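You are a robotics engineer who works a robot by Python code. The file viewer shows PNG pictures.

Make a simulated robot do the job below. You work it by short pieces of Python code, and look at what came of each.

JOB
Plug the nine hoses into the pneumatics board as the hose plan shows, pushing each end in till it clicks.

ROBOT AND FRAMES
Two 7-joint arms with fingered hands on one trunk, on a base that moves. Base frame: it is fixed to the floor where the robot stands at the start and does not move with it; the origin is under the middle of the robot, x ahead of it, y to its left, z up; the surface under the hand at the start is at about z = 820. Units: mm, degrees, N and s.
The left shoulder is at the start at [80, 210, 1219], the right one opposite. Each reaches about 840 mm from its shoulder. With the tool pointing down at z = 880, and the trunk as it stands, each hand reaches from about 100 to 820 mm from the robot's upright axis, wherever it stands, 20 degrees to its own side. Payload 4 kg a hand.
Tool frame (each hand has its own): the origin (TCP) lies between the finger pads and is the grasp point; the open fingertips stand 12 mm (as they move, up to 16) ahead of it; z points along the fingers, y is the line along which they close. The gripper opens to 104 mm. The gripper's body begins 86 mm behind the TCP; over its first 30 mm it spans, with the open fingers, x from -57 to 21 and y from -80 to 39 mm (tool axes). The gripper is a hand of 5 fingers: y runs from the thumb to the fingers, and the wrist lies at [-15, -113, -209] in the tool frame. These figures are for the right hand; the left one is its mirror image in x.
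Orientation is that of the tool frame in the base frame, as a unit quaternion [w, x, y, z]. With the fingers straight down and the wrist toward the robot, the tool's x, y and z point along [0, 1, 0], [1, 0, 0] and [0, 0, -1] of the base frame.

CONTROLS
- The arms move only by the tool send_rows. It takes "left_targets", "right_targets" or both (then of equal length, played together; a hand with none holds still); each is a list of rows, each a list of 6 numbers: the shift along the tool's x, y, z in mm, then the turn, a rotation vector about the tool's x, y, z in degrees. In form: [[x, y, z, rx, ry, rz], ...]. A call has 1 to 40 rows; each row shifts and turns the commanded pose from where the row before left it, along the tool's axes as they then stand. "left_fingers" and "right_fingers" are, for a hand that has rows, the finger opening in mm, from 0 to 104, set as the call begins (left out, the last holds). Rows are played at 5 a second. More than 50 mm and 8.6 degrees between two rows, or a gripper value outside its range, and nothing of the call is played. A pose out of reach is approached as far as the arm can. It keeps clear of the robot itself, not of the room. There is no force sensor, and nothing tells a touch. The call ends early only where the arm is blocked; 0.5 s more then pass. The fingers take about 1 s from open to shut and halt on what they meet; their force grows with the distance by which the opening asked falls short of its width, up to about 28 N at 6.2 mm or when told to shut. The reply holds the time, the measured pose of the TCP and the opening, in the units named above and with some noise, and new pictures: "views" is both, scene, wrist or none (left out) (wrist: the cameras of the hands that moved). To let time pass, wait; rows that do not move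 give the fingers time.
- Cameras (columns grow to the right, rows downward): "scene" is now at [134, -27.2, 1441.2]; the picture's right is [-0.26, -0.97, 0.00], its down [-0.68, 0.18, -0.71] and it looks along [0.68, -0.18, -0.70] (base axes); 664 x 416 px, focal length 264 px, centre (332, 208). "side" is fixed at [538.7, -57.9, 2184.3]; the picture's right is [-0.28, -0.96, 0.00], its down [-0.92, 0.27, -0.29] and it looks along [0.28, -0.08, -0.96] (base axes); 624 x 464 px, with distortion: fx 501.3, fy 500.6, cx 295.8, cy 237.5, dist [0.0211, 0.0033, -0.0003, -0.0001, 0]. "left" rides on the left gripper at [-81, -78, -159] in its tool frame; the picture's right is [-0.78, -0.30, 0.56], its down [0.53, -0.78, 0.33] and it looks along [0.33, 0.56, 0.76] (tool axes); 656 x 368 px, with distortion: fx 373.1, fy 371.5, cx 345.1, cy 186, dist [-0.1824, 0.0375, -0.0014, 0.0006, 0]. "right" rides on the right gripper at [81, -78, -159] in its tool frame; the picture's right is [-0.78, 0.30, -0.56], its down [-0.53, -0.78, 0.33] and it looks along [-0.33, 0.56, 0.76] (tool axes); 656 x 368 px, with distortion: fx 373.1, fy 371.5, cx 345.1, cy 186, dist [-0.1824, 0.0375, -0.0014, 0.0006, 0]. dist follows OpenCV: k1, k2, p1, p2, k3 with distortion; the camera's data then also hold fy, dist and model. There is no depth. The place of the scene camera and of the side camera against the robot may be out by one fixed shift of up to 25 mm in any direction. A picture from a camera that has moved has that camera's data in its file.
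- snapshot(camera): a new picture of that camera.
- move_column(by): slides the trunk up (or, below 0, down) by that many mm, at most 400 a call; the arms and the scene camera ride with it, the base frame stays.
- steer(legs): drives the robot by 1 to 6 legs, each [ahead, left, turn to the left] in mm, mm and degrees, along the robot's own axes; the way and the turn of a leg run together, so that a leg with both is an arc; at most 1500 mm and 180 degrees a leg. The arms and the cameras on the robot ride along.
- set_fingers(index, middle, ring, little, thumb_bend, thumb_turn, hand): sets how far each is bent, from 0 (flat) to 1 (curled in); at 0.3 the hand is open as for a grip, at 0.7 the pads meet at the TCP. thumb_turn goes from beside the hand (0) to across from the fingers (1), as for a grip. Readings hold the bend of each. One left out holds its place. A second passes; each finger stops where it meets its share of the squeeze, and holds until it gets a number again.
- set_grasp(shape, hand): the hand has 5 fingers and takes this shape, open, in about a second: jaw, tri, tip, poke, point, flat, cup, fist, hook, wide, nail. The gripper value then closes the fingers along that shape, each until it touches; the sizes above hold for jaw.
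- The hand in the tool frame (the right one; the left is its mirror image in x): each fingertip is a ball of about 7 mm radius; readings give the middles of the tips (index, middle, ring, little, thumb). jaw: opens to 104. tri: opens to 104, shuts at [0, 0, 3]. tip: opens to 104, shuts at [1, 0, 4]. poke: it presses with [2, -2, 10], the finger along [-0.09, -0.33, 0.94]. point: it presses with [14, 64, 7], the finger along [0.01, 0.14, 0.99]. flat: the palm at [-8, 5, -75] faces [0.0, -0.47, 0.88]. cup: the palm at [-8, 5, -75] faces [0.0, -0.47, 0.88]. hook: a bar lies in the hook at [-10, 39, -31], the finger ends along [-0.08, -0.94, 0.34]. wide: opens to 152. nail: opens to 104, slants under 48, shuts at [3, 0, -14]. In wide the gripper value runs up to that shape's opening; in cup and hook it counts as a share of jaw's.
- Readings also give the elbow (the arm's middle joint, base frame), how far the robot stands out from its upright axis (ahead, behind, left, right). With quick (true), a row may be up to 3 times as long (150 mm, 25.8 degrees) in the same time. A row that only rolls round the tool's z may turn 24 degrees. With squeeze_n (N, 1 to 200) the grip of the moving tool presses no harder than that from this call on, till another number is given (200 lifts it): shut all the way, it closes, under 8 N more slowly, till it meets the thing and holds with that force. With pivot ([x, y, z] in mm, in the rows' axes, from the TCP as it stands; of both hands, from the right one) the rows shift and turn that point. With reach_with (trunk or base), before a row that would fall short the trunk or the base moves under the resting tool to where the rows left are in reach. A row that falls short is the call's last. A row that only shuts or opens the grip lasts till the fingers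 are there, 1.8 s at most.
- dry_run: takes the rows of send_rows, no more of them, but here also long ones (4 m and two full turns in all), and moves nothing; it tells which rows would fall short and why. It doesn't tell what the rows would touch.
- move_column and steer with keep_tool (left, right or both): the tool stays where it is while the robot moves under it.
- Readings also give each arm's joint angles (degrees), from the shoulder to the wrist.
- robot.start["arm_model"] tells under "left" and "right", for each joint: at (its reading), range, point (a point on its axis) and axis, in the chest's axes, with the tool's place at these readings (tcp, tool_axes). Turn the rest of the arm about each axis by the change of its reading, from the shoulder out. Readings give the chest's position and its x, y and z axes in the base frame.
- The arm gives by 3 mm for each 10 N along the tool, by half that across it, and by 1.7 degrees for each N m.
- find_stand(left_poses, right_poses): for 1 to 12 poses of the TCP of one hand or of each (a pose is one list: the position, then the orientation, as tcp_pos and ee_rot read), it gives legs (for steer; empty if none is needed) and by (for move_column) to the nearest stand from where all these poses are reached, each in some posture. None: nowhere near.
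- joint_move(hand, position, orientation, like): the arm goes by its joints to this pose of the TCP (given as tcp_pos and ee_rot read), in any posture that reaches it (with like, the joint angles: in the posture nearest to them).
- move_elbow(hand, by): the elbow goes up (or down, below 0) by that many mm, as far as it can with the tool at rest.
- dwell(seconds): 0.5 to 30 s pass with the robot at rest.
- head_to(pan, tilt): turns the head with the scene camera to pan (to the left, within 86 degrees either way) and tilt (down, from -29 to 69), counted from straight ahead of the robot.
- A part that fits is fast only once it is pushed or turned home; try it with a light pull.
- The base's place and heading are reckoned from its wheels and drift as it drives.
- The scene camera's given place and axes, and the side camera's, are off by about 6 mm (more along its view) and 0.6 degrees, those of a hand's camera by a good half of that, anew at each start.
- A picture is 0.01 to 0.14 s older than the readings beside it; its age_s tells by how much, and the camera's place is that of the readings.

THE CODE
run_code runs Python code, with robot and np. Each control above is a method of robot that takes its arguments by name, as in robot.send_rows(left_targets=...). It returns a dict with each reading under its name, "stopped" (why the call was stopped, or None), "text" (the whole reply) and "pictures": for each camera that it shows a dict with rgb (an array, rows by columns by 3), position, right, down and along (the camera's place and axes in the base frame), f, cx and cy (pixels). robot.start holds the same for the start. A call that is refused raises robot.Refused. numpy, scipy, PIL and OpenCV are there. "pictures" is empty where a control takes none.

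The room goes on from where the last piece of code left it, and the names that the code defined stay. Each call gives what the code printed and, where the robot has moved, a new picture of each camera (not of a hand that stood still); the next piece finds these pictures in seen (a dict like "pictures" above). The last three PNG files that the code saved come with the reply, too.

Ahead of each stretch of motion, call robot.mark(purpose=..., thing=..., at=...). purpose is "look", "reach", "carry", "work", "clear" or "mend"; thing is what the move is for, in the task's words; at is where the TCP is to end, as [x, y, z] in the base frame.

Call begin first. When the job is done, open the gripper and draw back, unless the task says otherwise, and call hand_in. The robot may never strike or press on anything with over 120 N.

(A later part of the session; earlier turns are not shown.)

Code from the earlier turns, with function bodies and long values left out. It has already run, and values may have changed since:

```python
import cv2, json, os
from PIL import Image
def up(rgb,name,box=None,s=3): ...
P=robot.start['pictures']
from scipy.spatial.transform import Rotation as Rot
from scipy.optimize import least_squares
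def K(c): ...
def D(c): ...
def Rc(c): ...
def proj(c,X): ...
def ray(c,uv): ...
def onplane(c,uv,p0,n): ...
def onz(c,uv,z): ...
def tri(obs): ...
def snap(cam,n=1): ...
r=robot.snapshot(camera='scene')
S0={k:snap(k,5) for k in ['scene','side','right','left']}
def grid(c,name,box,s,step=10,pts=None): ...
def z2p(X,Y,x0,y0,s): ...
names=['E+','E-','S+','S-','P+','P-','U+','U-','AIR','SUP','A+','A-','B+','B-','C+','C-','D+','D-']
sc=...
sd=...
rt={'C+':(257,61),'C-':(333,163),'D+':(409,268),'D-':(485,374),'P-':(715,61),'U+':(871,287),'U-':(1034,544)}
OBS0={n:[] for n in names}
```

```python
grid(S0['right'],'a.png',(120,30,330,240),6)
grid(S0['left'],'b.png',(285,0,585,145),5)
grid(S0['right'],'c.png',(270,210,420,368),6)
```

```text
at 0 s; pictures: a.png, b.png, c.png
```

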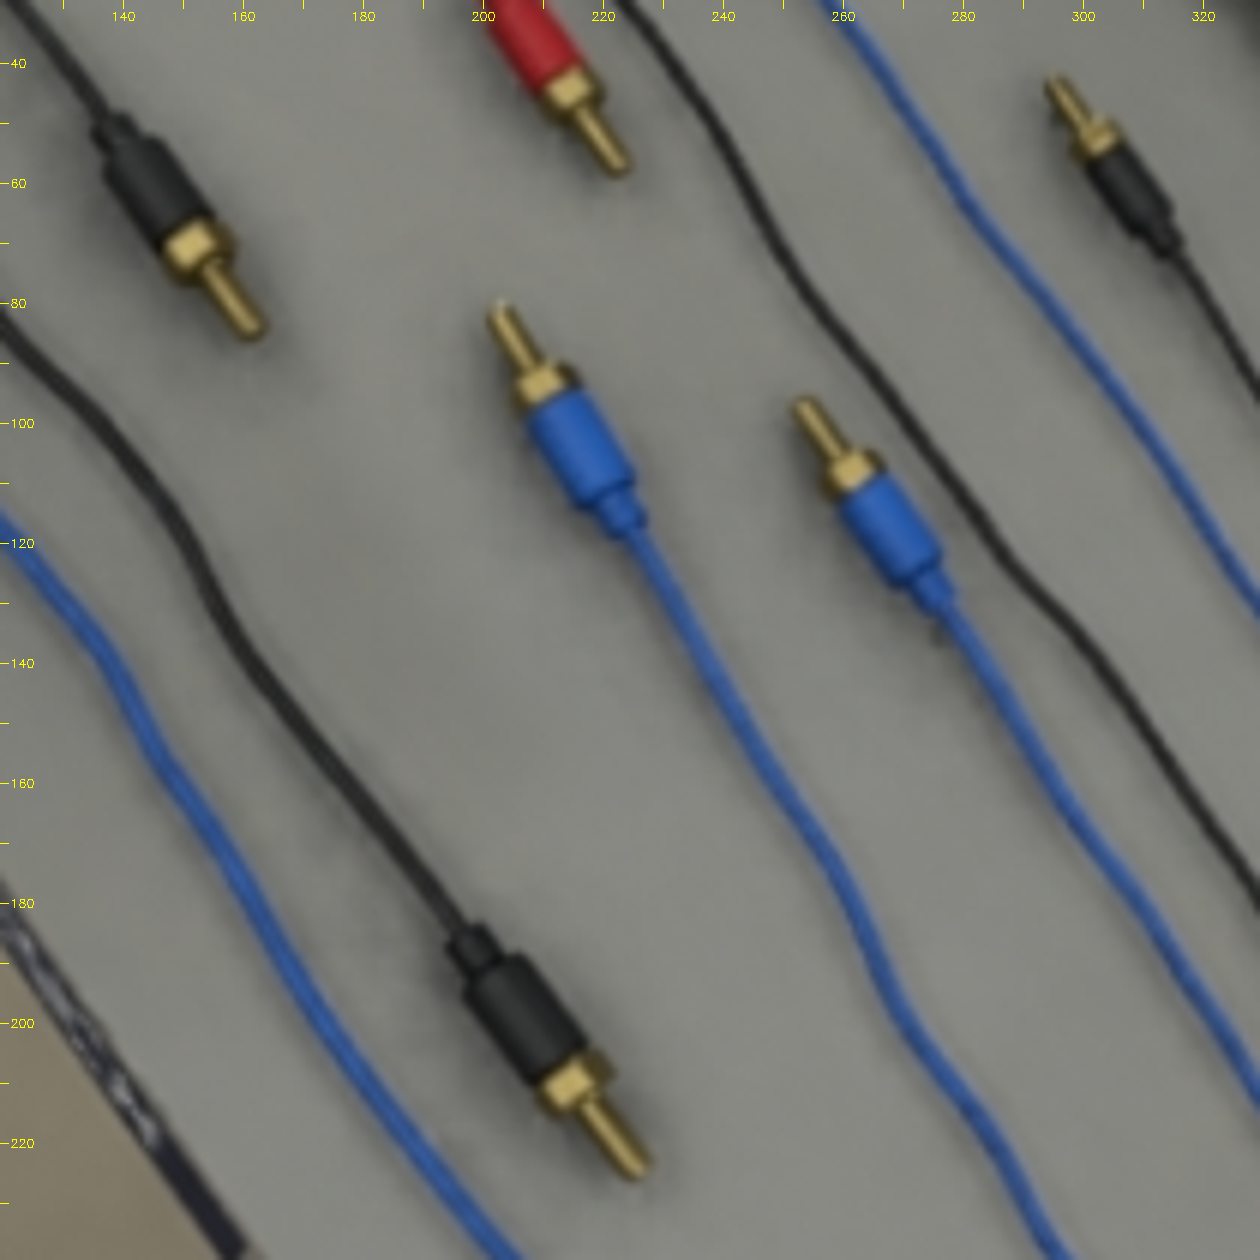

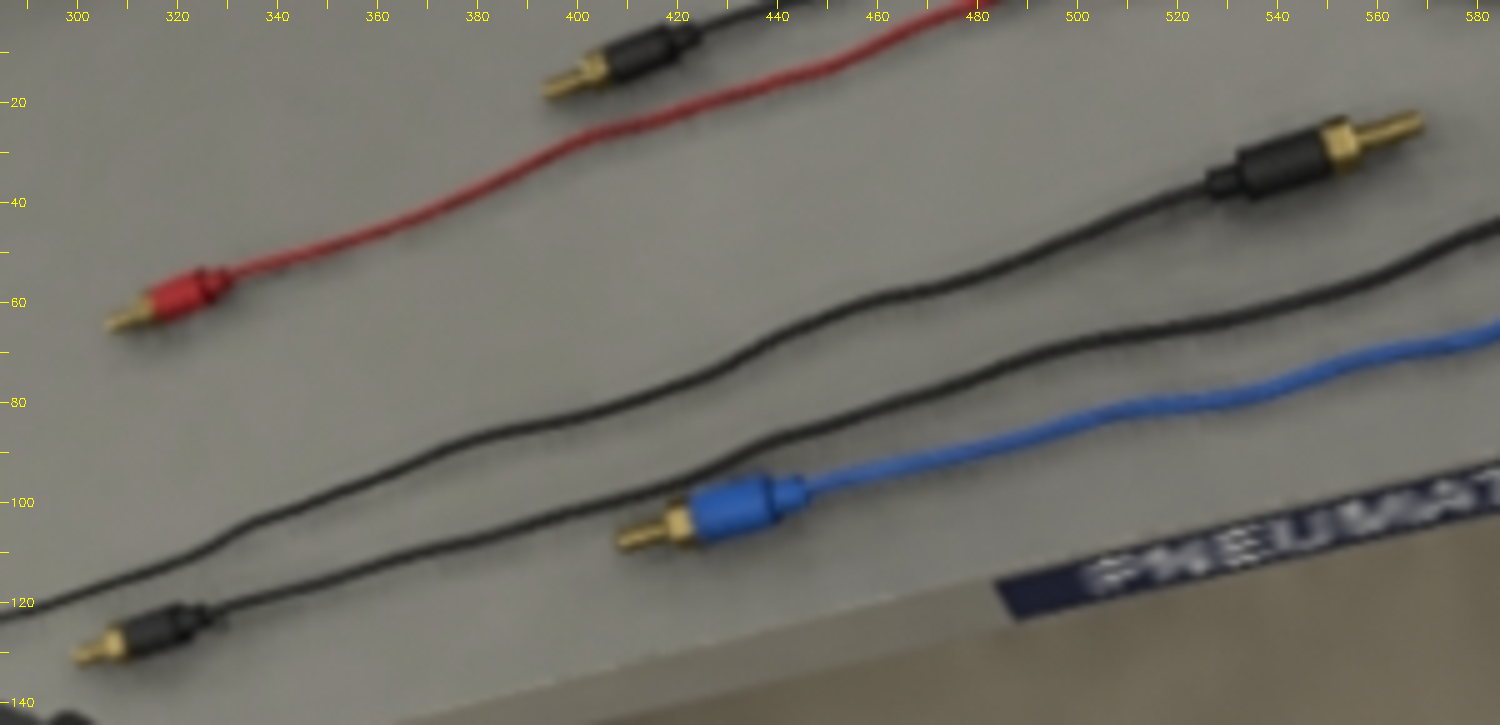

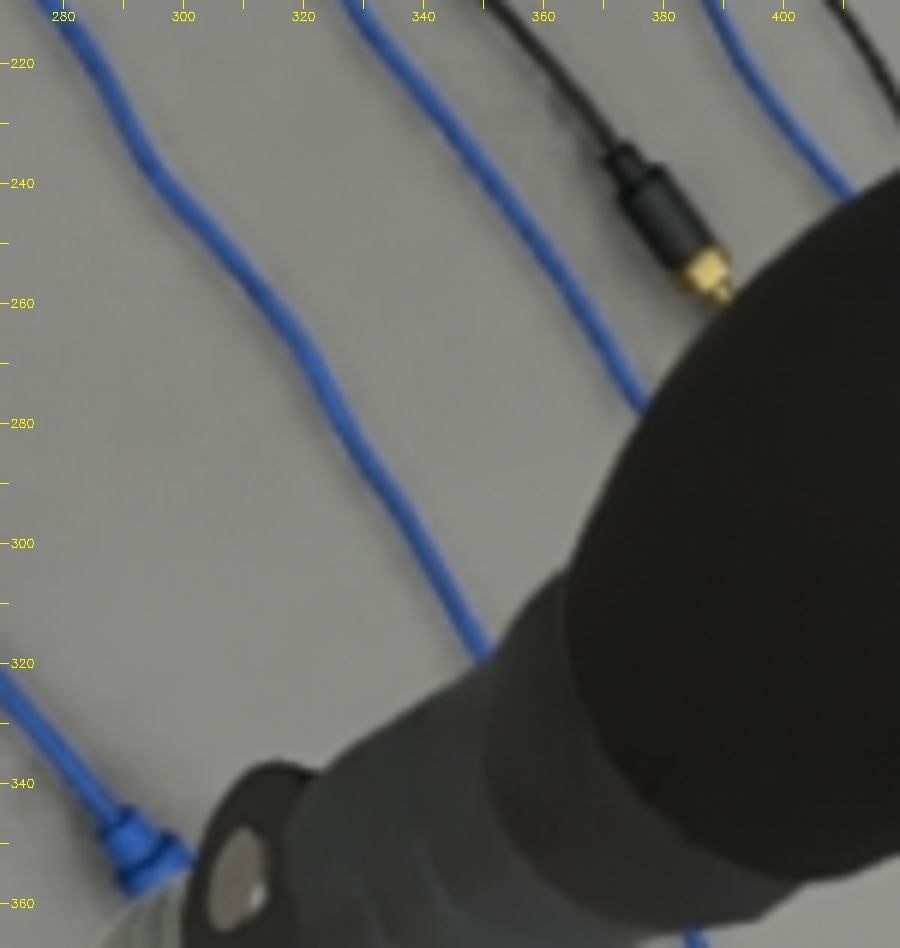

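```python
A_=lambda X,Y:z2p(X,Y,65,240,6); B_=lambda X,Y:z2p(X,Y,285,240,6); C_=lambda X,Y:z2p(X,Y,160,170,4.4)
Ra=lambda X,Y:z2p(X,Y,120,30,6); La=lambda X,Y:z2p(X,Y,285,0,5)
TIP={'1L':[('side',B_(80,85)),('scene',C_(675,47)),('right',Ra(1052,77))],
'1R':[('side',B_(1305,285)),('scene',C_(1385,122))],
'2L':[('side',A_(1063,122)),('scene',C_(486,60))],
'2R':[('side',B_(970,294))],
'3L':[('side',A_(858,204)),('scene',C_(360,91)),('left',La(543,92))],
'3R':[('side',B_(765,376)),('scene',C_(1079,160))],
'4L':[('side',A_(480,202)),('scene',C_(144,89)),('left',La(107,325))],
'4R':[('side',A_(1333,329)),('scene',C_(625,141)),('right',Ra(623,173))],
'5L':[('side',B_(144,345)),('scene',C_(706,148)),('right',Ra(799,399))],
'5R':[('side',B_(1412,549)),('scene',C_(1499,236))],
'6L':[('side',B_(38,435)),('scene',C_(640,185)),('right',Ra(496,304))],
'6R':[('side',B_(1307,712)),('scene',C_(1464,316))],
'7L':[('side',A_(66,386))],
'7R':[('side',A_(1319,530)),('scene',C_(606,228)),('right',Ra(257,336)),('left',La(1423,121))],
'8L':[('side',A_(417,494)),('left',La(73,659))],
'8R':[('side',B_(362,657)),('scene',C_(836,289)),('right',Ra(643,1175))],
'9L':[('side',A_(825,592)),('scene',C_(290,257)),('left',La(616,542))],
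'9R':[('side',B_(786,783)),('scene',C_(1125,354))]}
def adj(c,p):
    c=dict(c); R=Rot.from_rotvec(np.radians(p[3:6])).as_matrix()
    c['position']=np.array(c['position'])+p[:3]
    for k in ['right','down','along']: c[k]=R@np.array(c[k])
    return c
tn=list(TIP)
def board(p):
    # p: x,y,yaw, zc, zv, dv, dair, u of ports...
    o=np.array([p[0],p[1],0]); th=np.radians(p[2]); n=np.array([np.cos(th),np.sin(th),0]); l=np.array([-np.sin(th),np.cos(th),0])
    zc,zv,dv,da,za=p[3:8]; pc,wc,uA,pv,uS,uAir=p[8:14]
    P={}
    for i,k in enumerate('ESPU'):
        P[k+'+']=o+l*(-pc*i)+[0,0,zc]; P[k+'-']=o+l*(-pc*i-wc)+[0,0,zc]
    for i,k in enumerate(['A+','A-','B+','B-','C+','C-','D+','D-']):
        P[k]=o+l*(uA-pv*i)+n*dv+[0,0,zv]
    P['SUP']=o+l*uS+n*dv+[0,0,zv]; P['AIR']=o+l*uAir+n*da+[0,0,za]
    return P,n,l
cams=['scene','side','right','left']
x0=np.r_[1088,100,-25,1033,903,0,0,900,177,94,-160,46,-108,3,np.zeros(24),827,np.concatenate([onz(S0['side'],TIP[k][0][1],827)[:2] for k in tn])]
def res(x):
    P,n,l=board(x[:14]); cs={k:adj(S0[k],x[14+6*i:20+6*i]) for i,k in enumerate(cams)}
    r=[]
    for nm in names:
        for k,uv in OBS0[nm]: r+=list((proj(cs[k],P[nm])[0]-uv)/0.25)
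    for j,nm in enumerate(tn):
        X=[x[39+2*j],x[40+2*j],x[38]]
        for k,uv in TIP[nm]: r+=list((proj(cs[k],X)[0]-uv)/0.5)
    for i,k in enumerate(cams):
        p=x[14+6*i:20+6*i]
        r+=list(p[:3]/(13 if i<2 else 2.5))+list(p[3:]/(0.5 if i<2 else 0.25))
    return np.array(r)
s=least_squares(res,x0); x=s.x; X0=x.copy()
print(np.sqrt(np.mean(s.fun**2)));print(x[:14]);print(x[14:38].reshape(4,6));print(x[38])
cov=np.linalg.inv(s.jac.T@s.jac); print('sd',np.sqrt(np.diag(cov))[:14],np.sqrt(np.diag(cov))[38])
PORT,nB,lB=board(x[:14])
def tb(X): return np.array([X@nB,X@lB,X[2]])
for k in names: print(k,PORT[k],tb(PORT[k]))
TIPS={k:np.array([x[39+2*j],x[40+2*j],x[38]]) for j,k in enumerate(tn)}
for k in tn: print(k,TIPS[k],tb(TIPS[k]))
C0={k:adj(S0[k],x[14+6*i:20+6*i]) for i,k in enumerate(cams)}
zt=x[38]
for nm,pts in {'8R':[(643,1175),(590,1102),(562,1062),(494,968),(466,930)],'6L':[(496,304),(535,372),(555,403),(613,495),(632,531)]}.items():
    Q=np.array([onz(C0['right'],Ra(*p),zt) for p in pts]); print(nm,np.linalg.norm(Q-Q[0],axis=1))
for a,b in [((480,1020),(545,978)),((540,1102),(608,1060)),((604,1143),(627,1127))]:
    ra,rb=ray(C0['right'],Ra(*a)),ray(C0['right'],Ra(*b)); d=np.linalg.norm(TIPS['8R']-C0['right']['position']); print(np.linalg.norm(ra-rb)*d)
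# table edges
for uv in [A_(0,550),A_(1400,752),B_(1300,880),(50,327),(107,107),(532,160),(530,395)]:
    print(uv,tb(onz(C0['side'],uv,zt-7)))
```

```text
0.4417289086670045
[1094.38  101.79  -24.66 1033.92  903.3     0.28    0.45  903.9   176.29   93.93 -159.3    46.14 -107.46    4.14]
[[ 8.78 11.27  0.23  0.25 -0.12 -1.13]
 [ 9.11  9.81  4.13 -0.05  0.08  0.12]
 [ 1.04  0.27 -2.88  0.15 -0.06  0.06]
 [-1.7  -1.05  2.72 -0.09  0.01  0.14]]
826.8625746118895
sd [6.77 2.97 0.2  2.87 3.86 0.81 1.31 4.15 1.77 0.98 1.68 0.47 1.3  1.  ] 4.435051243533587
E+ [1094.38  101.79 1033.92] [ 952.13  549.08 1033.92]
E- [1055.2    16.42 1033.92] [ 952.13  455.15 1033.92]
S+ [1020.84  -58.43 1033.92] [ 952.13  372.79 1033.92]
S- [ 981.65 -143.8  1033.92] [ 952.13  278.86 1033.92]
P+ [ 947.29 -218.64 1033.92] [ 952.13  196.5  1033.92]
P- [ 908.1  -304.01 1033.92] [ 952.13  102.57 1033.92]
U+ [ 873.74 -378.85 1033.92] [ 952.13   20.21 1033.92]
U- [ 834.55 -464.22 1033.92] [ 952.13  -73.72 1033.92]
AIR [1096.52  105.36  903.9 ] [952.58 553.22 903.9 ]
SUP [1049.81    4.01  903.3 ] [952.41 441.62 903.3 ]
A+ [1028.18  -43.1   903.3 ] [952.41 389.78 903.3 ]
A- [1008.93  -85.03  903.3 ] [952.41 343.64 903.3 ]
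B+ [ 989.68 -126.97  903.3 ] [952.41 297.5  903.3 ]
B- [ 970.43 -168.91  903.3 ] [952.41 251.35 903.3 ]
C+ [ 951.18 -210.84  903.3 ] [952.41 205.21 903.3 ]
C- [ 931.92 -252.78  903.3 ] [952.41 159.07 903.3 ]
D+ [ 912.67 -294.71  903.3 ] [952.41 112.92 903.3 ]
D- [ 893.42 -336.65  903.3 ] [952.41  66.78 903.3 ]
1L [ 899.98 -158.14  826.86] [883.89 231.74 826.86]
1R [ 650.33 -670.32  826.86] [ 870.69 -337.89  826.86]
2L [926.69  -4.09 826.86] [843.9  382.89 826.86]
2R [ 689.08 -522.76  826.86] [ 844.34 -187.61  826.86]
3L [915.92  97.71 826.86] [791.64 470.92 826.86]
3R [ 679.71 -420.07  826.86] [792.99 -98.19 826.86]
4L [966.7  263.77 826.86] [768.51 643.02 826.86]
4R [795.99 -96.9  826.86] [763.83 244.02 826.86]
5L [ 772.94 -153.29  826.86] [766.41 183.15 826.86]
5R [ 525.99 -668.82  826.86] [ 757.06 -388.39  826.86]
6L [748.29 -94.94 826.86] [719.67 225.9  826.86]
6R [ 473.38 -595.88  826.86] [ 678.81 -344.05  826.86]
7L [934.76 459.76 826.86] [657.72 807.82 826.86]
7R [711.4  -64.76 826.86] [673.54 237.94 826.86]
8L [841.17 317.04 826.86] [632.2  639.06 826.86]
8R [ 612.24 -204.22  826.86] [641.61  69.82 826.86]
9L [747.72 152.41 826.86] [615.96 450.46 826.86]
9R [ 509.02 -365.78  826.86] [ 615.2  -120.07  826.86]
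8R [ 0.   15.53 23.94 43.96 52.12]
6L [ 0.   16.26 23.73 45.55 53.72]
13.063682237635348
13.55205843478741
4.7670161988578
[ 64.5  331.17] [582.64 819.88 819.86]
[297.83 364.83] [584.1  187.16 819.86]
[501.17 386.17] [ 607.72 -344.73  819.86]
(50, 327) [588.   861.21 819.86]
(107, 107) [1266.06  879.61  819.86]
(532, 160) [1273.04 -419.52  819.86]
(530, 395) [ 596.67 -418.51  819.86]
at 0 s; pictures: none, as the robot has not moved
```

```python
AM=robot.start['arm_model']
class Arm:
    def __init__(s,m):
        s.q0=np.array(m['at']);s.rng=np.array(m['range']);s.pt=np.array(m['point']);s.ax=np.array(m['axis']);s.ax/=np.linalg.norm(s.ax,axis=1)[:,None]
        s.tcp=np.array(m['tcp']);u,_,vt=np.linalg.svd(np.array(m['tool_axes']).T);s.R0=u@vt
    def fk(s,q,full=False):
        R=np.eye(3);t=np.zeros(3);P=[];A=[]
        for i in range(7):
            P.append(R@s.pt[i]+t);A.append(R@s.ax[i])
            a=np.radians(q[i]-s.q0[i]);k=s.ax[i];Kx=np.array([[0,-k[2],k[1]],[k[2],0,-k[0]],[-k[1],k[0],0]])
            Ri=np.eye(3)+np.sin(a)*Kx+(1-np.cos(a))*Kx@Kx
            t=t+R@(s.pt[i]-Ri@s.pt[i]);R=R@Ri
        p=R@s.tcp+t
        return (p,R@s.R0,np.array(P),np.array(A)) if full else (p,R@s.R0)
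    def ik(s,p,R,q,margin=3,it=80):
        q=np.array(q,float);lo=s.rng[:,0]+margin;hi=s.rng[:,1]-margin;mid=(lo+hi)/2;hw=(hi-lo)/2
        q=np.clip(q,lo,hi)
        for k in range(it):
            pp,RR,P,A=s.fk(q,True)
            e=np.r_[(p-pp)/300,Rot.from_matrix(R@RR.T).as_rotvec()]
            J=np.vstack([np.cross(A,pp-P).T/300,A.T])
            w=np.ones(7)
            for rep in range(2):
                Jw=J*w;Ji=Jw.T@np.linalg.inv(Jw@Jw.T+1e-3*np.eye(6))
                g=-((q-mid)/hw)**5*0.15*w if k<it-15 else np.zeros(7)
                dq=Ji@e+(np.eye(7)-Ji@Jw)@g
                w=np.where(((q<=lo+1e-6)&(dq<0))|((q>=hi-1e-6)&(dq>0)),0,w)
            m=np.abs(dq).max()
            if m>0.3:dq*=0.3/m
            q=np.clip(q+np.degrees(dq),lo,hi)
            if m<2e-4 : break
        pp,RR=s.fk(q)
        return q,np.linalg.norm(p-pp),np.degrees(Rot.from_matrix(R@RR.T).magnitude())
ARM={h:Arm(AM[h]) for h in ['left','right']}
def gripR(hand,pdir,t,rho=0,side=1):
    # pdir: plug direction; t tilt of fingers toward the plug tip; rho roll about plug; side=1 index side forward
    p=np.array(pdir,float);p/=np.linalg.norm(p);u=np.array([0,0,1.]);u=u-(u@p)*p;u/=np.linalg.norm(u)
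    sg=(1 if hand=='right' else -1)
    u=Rot.from_rotvec(p*np.radians(rho)*sg).apply(u)
    t=np.radians(t);z=np.sin(t)*p-np.cos(t)*u;x=sg*side*(np.cos(t)*p+np.sin(t)*u)
    return np.array([x,np.cross(z,x),z]).T
a=ARM['right']
for side,t in [(1,35),(-1,45)]:
  for cz in [1218,1320]:
    print('side',side,'chest',cz)
    for rho in ([0,25] if side==1 else [0]):
      for zz in [903,1034]:
        out=[]
        for y in [-500,-400,-300,-200,-100,0,100,200,300]:
            q,e,er=a.ik(np.array([640,y,zz-cz]),gripR('right',[1,0,0],t,rho,side),a.q0)
            out.append('%d:%s'%(y,'ok%d'%np.min(np.minimum(q-a.rng[:,0],a.rng[:,1]-q)) if e<1 and er<1 else 'X'))
        print(' ins rho',rho,zz,*out)
    for xx in [330,450,590]:
        out=[]
        for y in [-600,-400,-200,0,100,200,300,400,500]:
            q,e,er=a.ik(np.array([xx,y,830-cz]),gripR('right',[0,side,0],t,0,side),a.q0)
            out.append('%d:%s'%(y,'ok%d'%np.min(np.minimum(q-a.rng[:,0],a.rng[:,1]-q)) if e<1 and er<1 else 'X'))
        print(' pick x',xx,*out)
```

```text
side 1 chest 1218
 ins rho 0 903 -500:ok56 -400:ok48 -300:ok41 -200:ok36 -100:ok32 0:ok29 100:X 200:X 300:X
 ins rho 0 1034 -500:ok40 -400:ok35 -300:ok32 -200:ok31 -100:ok28 0:ok23 100:X 200:X 300:X
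 ins rho 25 903 -500:ok44 -400:ok38 -300:ok35 -200:ok33 -100:ok34 0:ok35 100:ok29 200:X 300:X
 ins rho 25 1034 -500:ok28 -400:ok24 -300:ok24 -200:ok26 -100:ok28 0:ok27 100:ok26 200:X 300:X
 pick x 330 -600:ok16 -400:ok8 -200:ok32 0:ok29 100:ok38 200:ok54 300:ok55 400:ok39 500:X
 pick x 450 -600:X -400:ok23 -200:ok37 0:ok46 100:ok54 200:ok64 300:ok54 400:ok13 500:X
 pick x 590 -600:X -400:ok32 -200:ok47 0:ok62 100:ok60 200:ok44 300:ok8 400:X 500:X
side 1 chest 1320
 ins rho 0 903 -500:ok46 -400:ok55 -300:ok53 -200:ok46 -100:ok36 0:ok5 100:X 200:X 300:X
 ins rho 0 1034 -500:ok52 -400:ok45 -300:ok38 -200:ok34 -100:ok31 0:ok27 100:X 200:X 300:X
 ins rho 25 903 -500:ok38 -400:ok54 -300:ok51 -200:ok48 -100:ok47 0:ok35 100:ok7 200:X 300:X
 ins rho 25 1034 -500:ok40 -400:ok34 -300:ok31 -200:ok30 -100:ok31 0:ok33 100:ok32 200:X 300:X
 pick x 330 -600:X -400:ok19 -200:ok47 0:ok41 100:ok52 200:ok71 300:ok51 400:ok5 500:X
 pick x 450 -600:X -400:ok34 -200:ok51 0:ok64 100:ok72 200:ok57 300:ok31 400:X 500:X
 pick x 590 -600:X -400:X -200:ok46 0:ok49 100:ok39 200:ok15 300:X 400:X 500:X
side -1 chest 1218
 ins rho 0 903 -500:X -400:ok34 -300:ok43 -200:ok49 -100:ok56 0:ok64 100:ok59 200:ok41 300:X
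 ins rho 0 1034 -500:ok15 -400:ok31 -300:ok37 -200:ok41 -100:ok45 0:ok49 100:ok54 200:ok50 300:ok19
 pick x 330 -600:ok50 -400:ok28 -200:ok35 0:ok5 100:ok10 200:X 300:X 400:X 500:X
 pick x 450 -600:ok59 -400:ok46 -200:ok31 0:ok17 100:ok15 200:X 300:X 400:X 500:X
 pick x 590 -600:ok48 -400:ok58 -200:ok38 0:ok22 100:X 200:X 300:X 400:X 500:X
side -1 chest 1320
 ins rho 0 903 -500:X -400:ok14 -300:ok31 -200:ok44 -100:ok58 0:ok55 100:ok44 200:ok21 300:X
 ins rho 0 1034 -500:X -400:ok35 -300:ok41 -200:ok47 -100:ok53 0:ok60 100:ok62 200:ok44 300:ok6
 pick x 330 -600:ok59 -400:ok40 -200:ok44 0:ok11 100:ok14 200:X 300:X 400:X 500:X
 pick x 450 -600:ok60 -400:ok63 -200:ok42 0:ok24 100:X 200:X 300:X 400:X 500:X
 pick x 590 -600:ok22 -400:ok49 -200:ok42 0:X 100:X 200:X 300:X 400:X 500:X
at 0 s; pictures: none, as the robot has not moved
```

```python
robot.mark(purpose='reach',thing='first hose end',at=[547,-236,1038])
r=robot.set_grasp(shape='tip',hand='right'); print(r['text'])
c={k:snap(k,3) for k in ['scene','side','right']}
grid(c['scene'],'a.png',(345,110,445,225),8)
grid(c['side'],'b.png',(340,310,460,464),6)
grid(c['right'],'c.png',(200,80,656,368),3)
```

```text
t: 0.9
left_tcp_pos: [505.6, 193.1, 1045.2]
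left_ee_rot: [-0.001, 0.707, 0.707, 0.0]
left_gripper_width: 103.5
left_shape: jaw
left_bend: [0.3, 0.3, 0.3, 0.3, 0.3, 0.97]
left_fingertips: [[-5.8, 58.5, 2.7], [10.2, 59.3, 3.5], [28.3, 59.6, -0.5], [43.0, 57.1, -19.0], [0.1, -58.7, 1.8]]
left_joint angles: [0.5, 41.9, -1.0, 109.9, 0.4, -114.8, 0.8]
left_elbow: [268.8, 209.1, 983.4]
right_tcp_pos: [547.4, -235.6, 1038.1]
right_ee_rot: [-0.001, 0.707, 0.707, 0.0]
right_gripper_width: 103.4
right_shape: tip
right_bend: [0.31, 0.9, 0.92, 0.92, 0.3, 0.97]
right_fingertips: [[0.8, 57.5, 3.1], [-9.2, -4.0, -41.9], [-24.8, -7.8, -49.9], [-35.6, -9.3, -54.8], [-0.3, -58.9, 1.9]]
right_joint angles: [13.1, 45.1, -8.4, 100.1, 9.5, -107.4, 0.8]
right_elbow: [275.3, -259.0, 993.0]
trunk travel left (down, up): [-594.0, 246.0]
robot x, y, heading: [-0.9, 3.2, -0.0]
stands out: [615.0, 270.0, 275.0, 308.0]
chest position: [2.6, 1.1, 1218.5]
chest axes: [[1.0, 0.0, -0.0028], [0.0, 1.0, 0.0002], [0.0028, -0.0002, 1.0]]
head pan, tilt: [-15.1, 44.7]
at 1 s; pictures: scene, side, a.png, b.png, c.png
```

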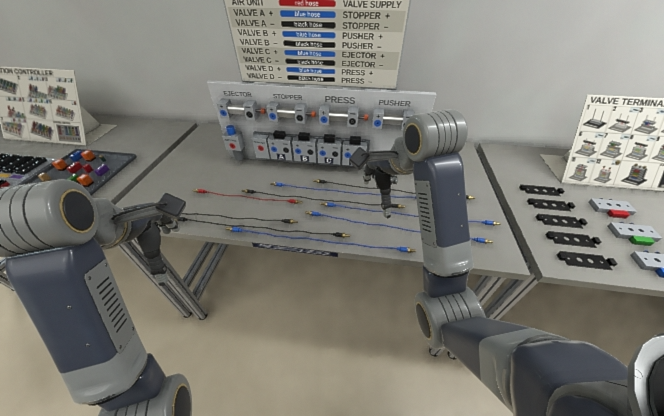

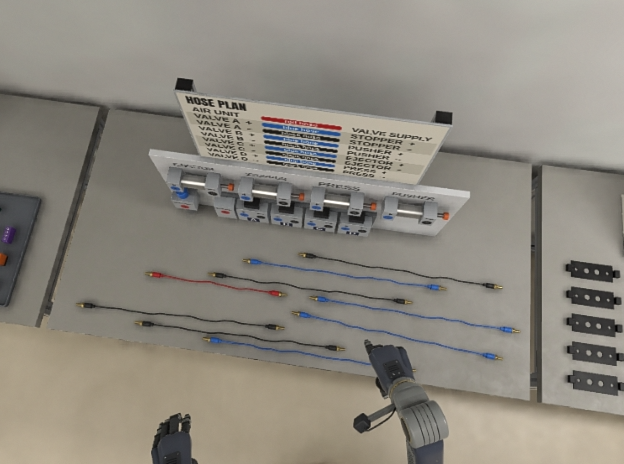

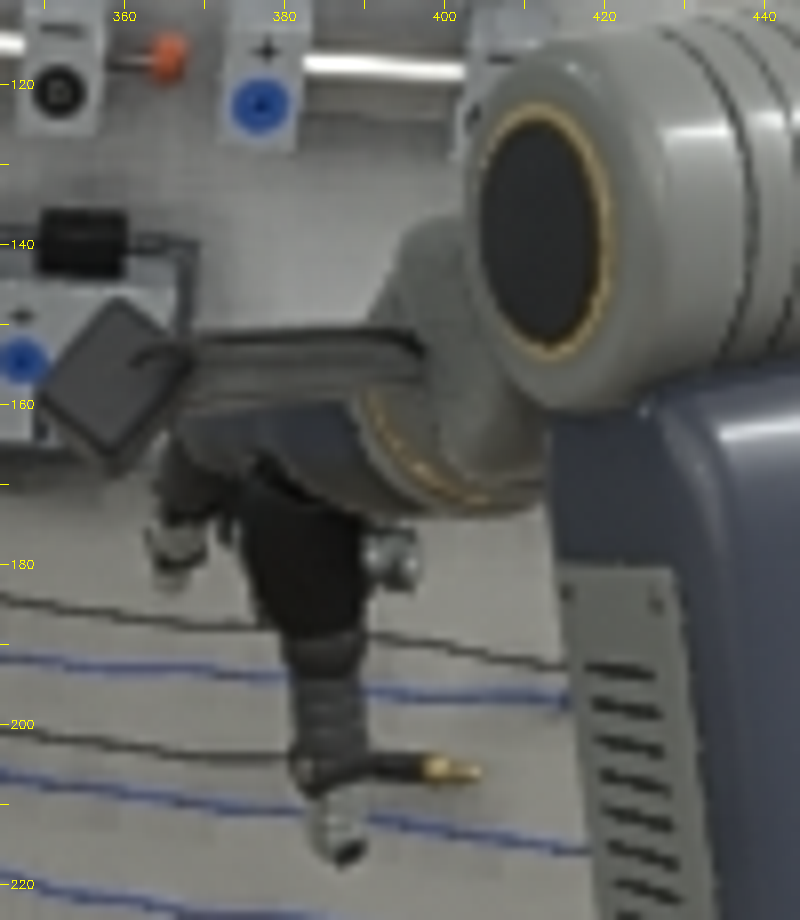

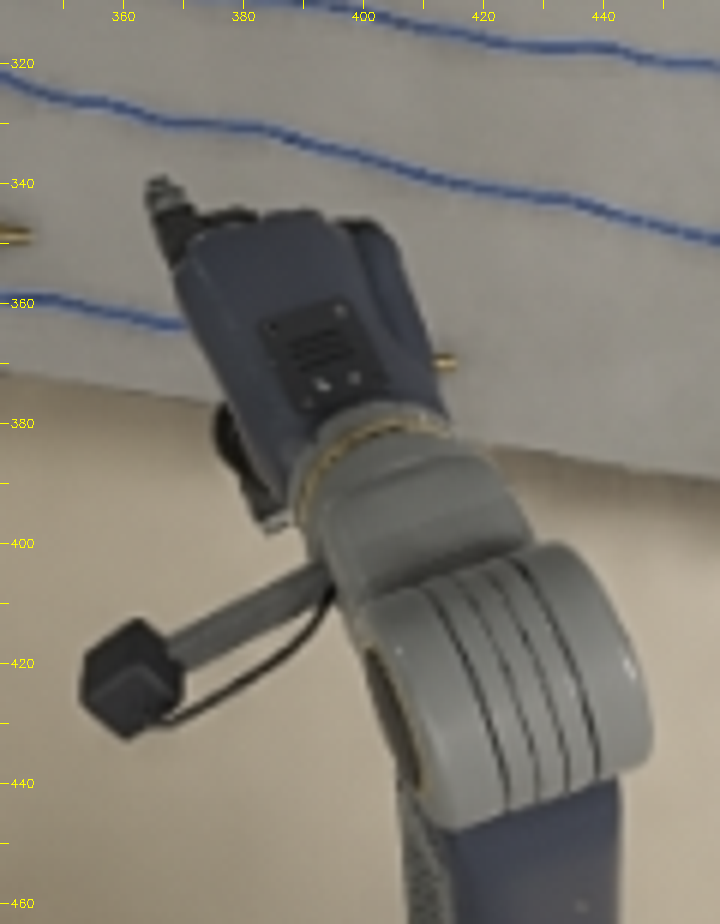

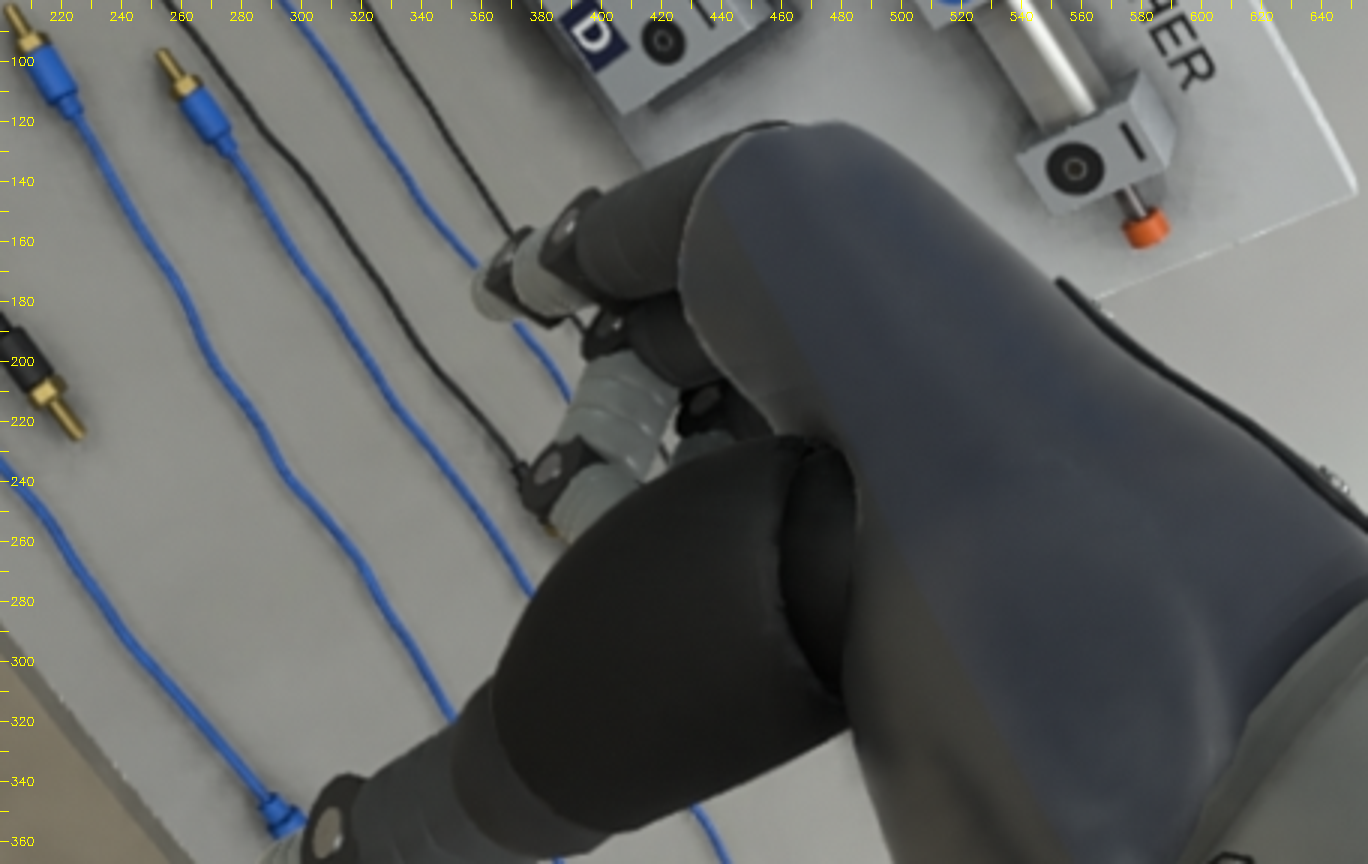

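```python
def Rq(q): return Rot.from_quat([q[1],q[2],q[3],q[0]]).as_matrix()
def qR(R): q=Rot.from_matrix(R).as_quat(); return [q[3],q[0],q[1],q[2]]
def pose(r,h): return np.array(r[h+'_tcp_pos'],float),Rq(r[h+'_ee_rot'])
p,R=pose(r,'right')
for uv,xp in [((403,189),-2),((383,238),-2),((435,213),-18),((388,155),16),((371,170),10)]:
    X=onplane(c['right'],uv,p+R[:,0]*xp,R[:,0]); print(R.T@(X-p))
print(repr(r['right_ee_rot']),repr(r['right_tcp_pos']))
def leg_to(r,xy,head):
    x,y,h=r['robot x, y, heading']; th=np.radians(head-h); d=np.array(xy)-[x,y]
    a=np.radians(h)+th/2; v=np.array([[np.cos(a),np.sin(a)],[-np.sin(a),np.cos(a)]])@d/np.sinc(th/2/np.pi)
    return [float(v[0]),float(v[1]),float(head-h)]
def fb(n,l,z): return nB*n+lB*l+np.array([0,0,z])
leg=leg_to(r,fb(280,330,0)[:2],-24.66); print(leg)
robot.mark(purpose='reach',thing='first hose end',at=fb(827,94,1038).tolist())
r=robot.steer(legs=[leg]); print(r['text'])
```

```text
[ -2.    32.03 -35.25]
[ -2.     4.82 -29.95]
[-18.    24.39 -43.76]
[ 16.    37.51 -42.29]
[ 10.    43.67 -19.04]
[-0.001, 0.707, 0.707, 0.0] [547.4, -235.6, 1038.1]
[348.2441055880723, 261.6913555243285, -24.66]
t: 4.0
left_tcp_pos: [931.2, 142.6, 1045.7]
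left_ee_rot: [-0.001, 0.842, 0.54, -0.002]
left_gripper_width: 103.5
left_shape: jaw
left_bend: [0.3, 0.3, 0.3, 0.3, 0.3, 0.97]
left_fingertips: [[-5.8, 58.5, 2.7], [10.2, 59.3, 3.5], [28.3, 59.6, -0.5], [43.0, 57.1, -19.0], [0.1, -58.7, 1.8]]
left_joint angles: [0.4, 41.8, -1.0, 109.9, 0.4, -114.7, 0.8]
left_elbow: [721.0, 260.1, 979.8]
right_tcp_pos: [789.4, -264.7, 1036.2]
right_ee_rot: [-0.002, 0.842, 0.54, -0.001]
right_gripper_width: 104.0
right_shape: tip
right_bend: [0.3, 0.93, 0.95, 0.96, 0.3, 0.97]
right_fingertips: [[0.7, 58.4, 2.5], [-8.9, -4.4, -46.4], [-24.8, -6.6, -55.5], [-35.5, -8.1, -61.5], [0.3, -60.0, 2.0]]
right_joint angles: [13.1, 45.1, -8.4, 100.0, 9.5, -107.3, 0.8]
right_elbow: [529.1, -168.5, 991.8]
trunk travel left (down, up): [-594.0, 246.0]
robot x, y, heading: [389.5, 174.6, -24.8]
stands out: [616.0, 270.0, 275.0, 308.0]
chest position: [392.7, 177.2, 1217.8]
chest axes: [[0.9088, -0.4172, -0.0033], [0.4172, 0.9088, -0.0001], [0.0031, -0.0013, 1.0]]
head pan, tilt: [-15.1, 44.7]
at 4 s; pictures: scene, right, left, side
```

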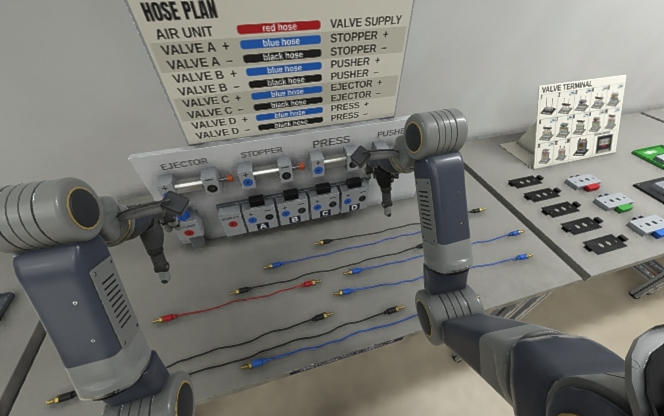

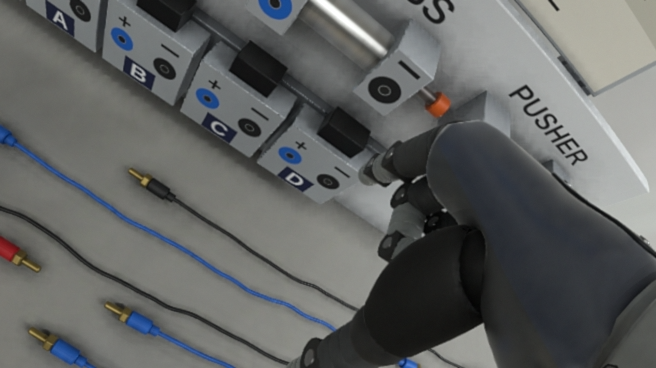

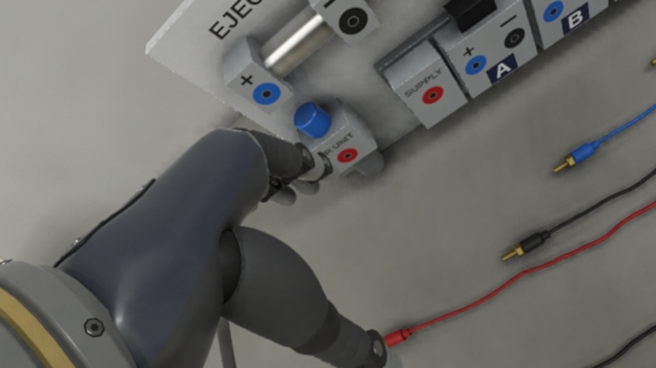

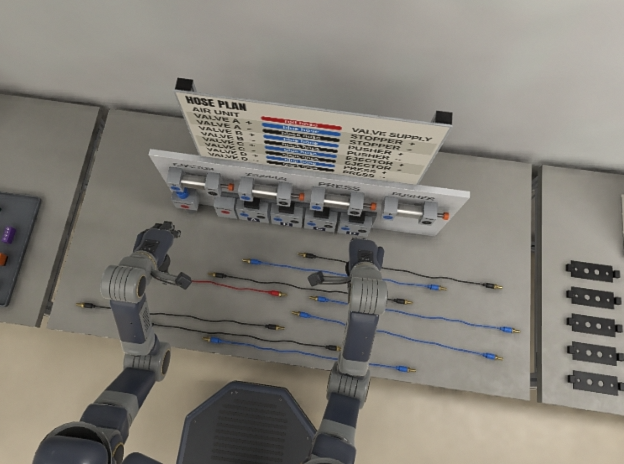

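```python
rs=[robot.snapshot(camera='right')['pictures']['right'] for i in range(8)]
print(np.array([c['position'] for c in rs])); print(np.array([c['along'] for c in rs])*1000)
print(np.std([c['rgb'].astype(float) for c in rs],0).mean())
S1={k:snap(k,5) for k in ['scene','side','right','left']}; R1=r
from scipy.ndimage import map_coordinates, gaussian_filter
def rect(c,P,e1,e2,half=16,res=0.2):
    g=np.arange(-half,half+1e-6,res); U,V=np.meshgrid(g,g)
    X=P+U.reshape(-1,1)*e1+V.reshape(-1,1)*e2
    uv=proj(c,X).astype(np.float32).reshape(len(g),len(g),2)
    return cv2.remap(c['rgb'],uv[...,0],uv[...,1],cv2.INTER_CUBIC)
def cadj(c,m):
    # mount error m in camera axes: shift, rotvec(deg)
    c=dict(c);R=Rc(c).T; c['position']=np.array(c['position'])+R@m[:3]
    R=R@Rot.from_rotvec(np.radians(m[3:6])).as_matrix(); c['right'],c['down'],c['along']=R.T
    return c
MNT={}
for i,k in enumerate(cams):
    p=X0[14+6*i:20+6*i]; MNT[k]=np.r_[Rc(S0[k])@p[:3],Rc(S0[k])@p[3:]]
UP=np.array([0,0,1.])
rows=[]
for k in ['right','left','scene']:
    c=cadj(S1[k],MNT[k]); rows.append(np.hstack([rect(c,PORT[n],-lB,-UP,20,0.5) for n in names]))
Image.fromarray(np.vstack(rows)).save('a.png')
grid(S1['right'],'b.png',(100,0,460,210),4)
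```

```text
[[ 751.6 -158.4 1197.3]
 [ 751.6 -158.4 1197.3]
 [ 751.6 -158.4 1197.3]
 [ 751.6 -158.4 1197.3]
 [ 751.6 -158.4 1197.3]
 [ 751.6 -158.4 1197.3]
 [ 751.6 -158.4 1197.3]
 [ 751.6 -158.4 1197.3]]
[[ 363.3 -534.3 -763.2]
 [ 363.3 -534.3 -763.2]
 [ 363.3 -534.3 -763.2]
 [ 363.3 -534.3 -763.2]
 [ 363.3 -534.3 -763.2]
 [ 363.3 -534.3 -763.2]
 [ 363.3 -534.3 -763.2]
 [ 363.3 -534.3 -763.2]]
4.142772738494416
at 4 s; pictures: a.png, b.png
```

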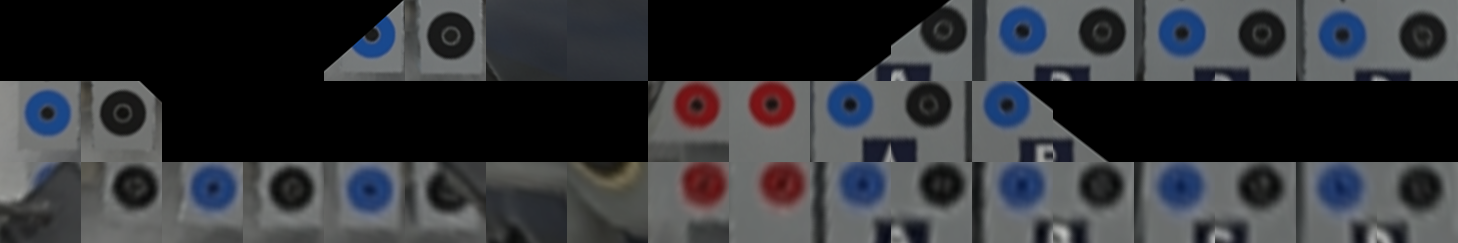

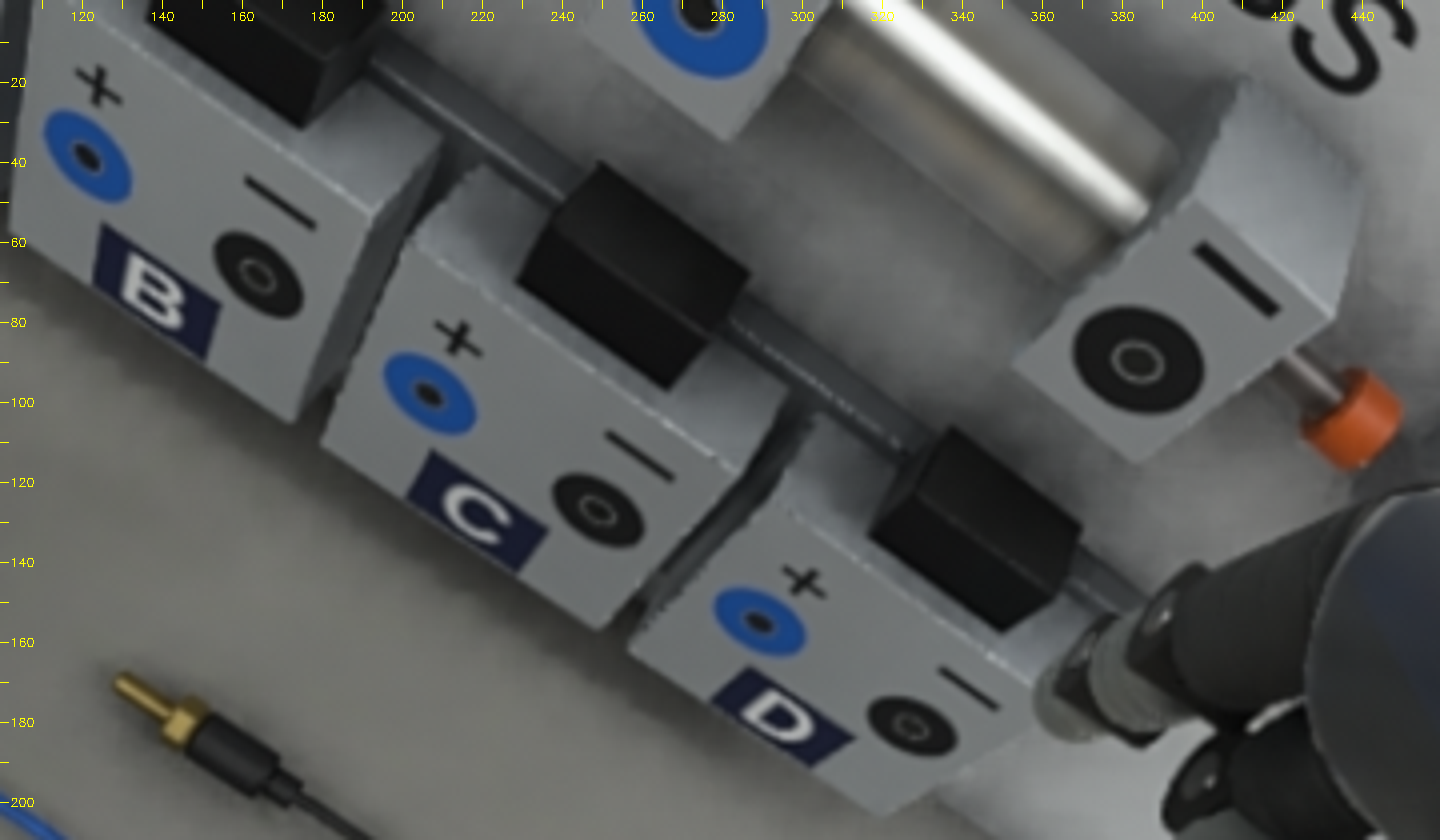

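```python
def pcol(n): return 'r' if n in('AIR','SUP') else ('b' if n[1]=='+' else 'k')
def feat(im,col):
    im=im.astype(np.float32)
    if col=='b': return im[...,2]*0.5-im[...,0]      # high inside
    if col=='r': return im[...,0]*0.5-im[...,2]
    return -im.mean(-1)
RP=11.2
def find_port(c,P,col,search=12,e1=None,minfrac=0.45,dbg=False):
    e1=-lB if e1 is None else e1; e2=-UP; res=0.25; half=search+16
    Y=Rc(c)@(P-c['position'])
    if Y[2]<20 or abs(Y[0]/Y[2])>1.3 or abs(Y[1]/Y[2])>0.85: return None
    uv=proj(c,P)[0]; H,W=c['rgb'].shape[:2]
    if not(2<uv[0]<W-2 and 2<uv[1]<H-2): return None
    im=rect(c,P,e1,e2,half,res); valid=cv2.erode((im.sum(-1)>0).astype(np.uint8),np.ones((15,15),np.uint8)).astype(np.float32)
    F=cv2.GaussianBlur(feat(im,col),(0,0),1.5); n=F.shape[0]; m=(n-1)/2
    ang=np.linspace(0,2*np.pi,72,endpoint=False); cs,sn=np.cos(ang),np.sin(ang)
    g=np.arange(-search,search+.1,0.75); GX,GY=np.meshgrid(g,g)
    def smp(A,x,y): return map_coordinates(A,[m+y/res,m+x/res],order=1,mode='nearest')
    gx,gy=GX.reshape(-1,1),GY.reshape(-1,1)
    dd=smp(F,gx+(RP-1.8)*cs,gy+(RP-1.8)*sn)-smp(F,gx+(RP+1.8)*cs,gy+(RP+1.8)*sn)
    sc=(np.clip(dd,0,35)*smp(valid,gx+(RP+1.8)*cs,gy+(RP+1.8)*sn)).mean(1); i=sc.argmax(); cx,cy=gx[i,0],gy[i,0]
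    if sc[i]<12: return None
    rr=np.arange(RP-3,RP+3.01,0.1); rad=RP
    for it in range(2):
        pr=smp(F,cx+rr[None]*cs[:,None],cy+rr[None]*sn[:,None]); vv=smp(valid,cx+(RP+3)*cs,cy+(RP+3)*sn)
        hi=pr[:,:6].mean(1); lo=pr[:,-6:].mean(1); con=hi-lo; ref=np.percentile(con,70)
        ok=(con>0.7*ref)&(con<1.35*ref)&(vv>0.9)&(con>15)
        if ok.mean()<minfrac: return None
        e=rr[0]+np.clip((pr-lo[:,None])/np.maximum(con,1)[:,None],0,1).sum(1)*0.1-0.05
        ex,ey=(cx+e*cs)[ok],(cy+e*sn)[ok]
        s=least_squares(lambda p:np.r_[np.hypot(ex-p[0],ey-p[1])-p[2],(p[2]-RP)*2],[cx,cy,RP],loss='cauchy',f_scale=0.2); cx,cy,rad=s.x
    inl=(np.abs(s.fun[:-1])<0.5).sum()/72
    if inl<minfrac: return None
    X=P+cx*e1+cy*e2
    return dict(uv=proj(c,X)[0],off=np.array([cx,cy]),rad=rad,inl=inl,X=X)
VIEWS=[]
def addview(k,c,stand,ports=None,tips=None,search=12,verbose=True,PP=None,only=None):
    PP=PP or PORT
    if ports is None:
        ca=cadj(c,MNT[k]); ports={}
        for n in (only or names):
            f=find_port(ca,PP[n],pcol(n),search)
            if f:
                ports[n]=(f['uv'],0.15 if f['inl']>0.85 else 0.4)
                if verbose: print(k,n,f['off'],round(f['rad'],2),round(f['inl'],2))
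    v=dict(k=k,c=c,stand=stand,ports=ports,tips=tips or {}); VIEWS.append(v); return v
addview('right',S0['right'],0,tips={n:uv for n in TIP for k,uv in TIP[n] if k=='right'})
addview('left',S0['left'],0,ports={},tips={n:uv for n in TIP for k,uv in TIP[n] if k=='left'})
addview('scene',S0['scene'],0,tips={n:uv for n in TIP for k,uv in TIP[n] if k=='scene'},verbose=False)
addview('side',S0['side'],0,ports={n:(uv,0.25) for n in names for k,uv in OBS0[n] if k=='side'},tips={n:uv for n in TIP for k,uv in TIP[n] if k=='side'})
for k in ['right','left','scene']: addview(k,S1[k],1,search=18)
print([(v['k'],list(v['ports'])) for v in VIEWS])
grid(S1['right'],'a.png',(0,150,200,368),6)
grid(S1['left'],'b.png',(470,40,656,280),5)
```

```text
right P- [ 0.3  -0.07] 11.8 1.0
right U+ [-0.02 -0.09] 11.63 1.0
right U- [0.22 0.11] 11.75 1.0
right C+ [ 0.19 -0.07] 11.49 1.0
right C- [0.2  0.12] 11.61 1.0
right D+ [ 0.19 -0.03] 11.51 1.0
right D- [0.26 0.25] 11.61 1.0
right P+ [ 3.67 -2.94] 11.67 0.5
right P- [ 2.71 -2.35] 11.8 1.0
right A- [ 6.19 -5.3 ] 11.51 0.69
right B+ [ 5.22 -4.96] 11.53 1.0
right B- [ 4.47 -4.39] 11.62 1.0
right C+ [ 3.83 -3.97] 11.57 1.0
right C- [ 3.35 -3.32] 11.67 1.0
right D+ [ 2.94 -2.92] 11.55 1.0
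right D- [ 2.77 -2.3 ] 11.63 1.0
left E+ [ 3.67 -4.22] 11.34 1.0
left E- [ 0.79 -4.14] 11.44 1.0
left AIR [ 4.17 -8.32] 11.2 1.0
left SUP [ 1.25 -8.88] 11.24 1.0
left A+ [-0.06 -8.73] 11.29 1.0
left A- [-1.41 -8.45] 11.31 1.0
left B+ [-2.83 -8.15] 11.31 0.78
scene E- [ 6.96 -7.71] 11.03 1.0
scene S+ [ 5.29 -7.5 ] 11.22 1.0
scene S- [ 3.98 -6.97] 11.04 1.0
scene P+ [ 2.78 -6.63] 11.2 1.0
scene P- [ 1.89 -5.9 ] 11.14 0.57
scene AIR [ 7.76 -9.54] 11.13 1.0
scene SUP [ 6.76 -9.66] 11.11 1.0
scene A+ [ 6.08 -9.56] 11.21 1.0
scene A- [ 5.14 -9.36] 11.06 1.0
scene B+ [ 4.59 -8.36] 11.21 1.0
scene B- [ 3.72 -8.76] 11.0 1.0
scene C+ [ 3.43 -8.19] 11.18 1.0
scene C- [ 2.27 -8.27] 11.06 1.0
scene D+ [ 1.99 -7.54] 11.19 1.0
scene D- [ 1.22 -7.5 ] 11.02 1.0
[('right', ['P-', 'U+', 'U-', 'C+', 'C-', 'D+', 'D-']), ('left', []), ('scene', ['E+', 'E-', 'S+', 'S-', 'P+', 'P-', 'U+', 'AIR', 'SUP', 'A+', 'A-', 'B+', 'B-', 'C+', 'C-', 'D+']), ('side', ['E+', 'E-', 'S+', 'S-', 'P+', 'P-', 'U+', 'U-', 'AIR', 'SUP', 'A+', 'A-', 'B+', 'B-', 'C+', 'C-', 'D+', 'D-']), ('right', ['P+', 'P-', 'A-', 'B+', 'B-', 'C+', 'C-', 'D+', 'D-']), ('left', ['E+', 'E-', 'AIR', 'SUP', 'A+', 'A-', 'B+']), ('scene', ['E-', 'S+', 'S-', 'P+', 'P-', 'AIR', 'SUP', 'A+', 'A-', 'B+', 'B-', 'C+', 'C-', 'D+', 'D-'])]
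at 4 s; pictures: a.png, b.png
```

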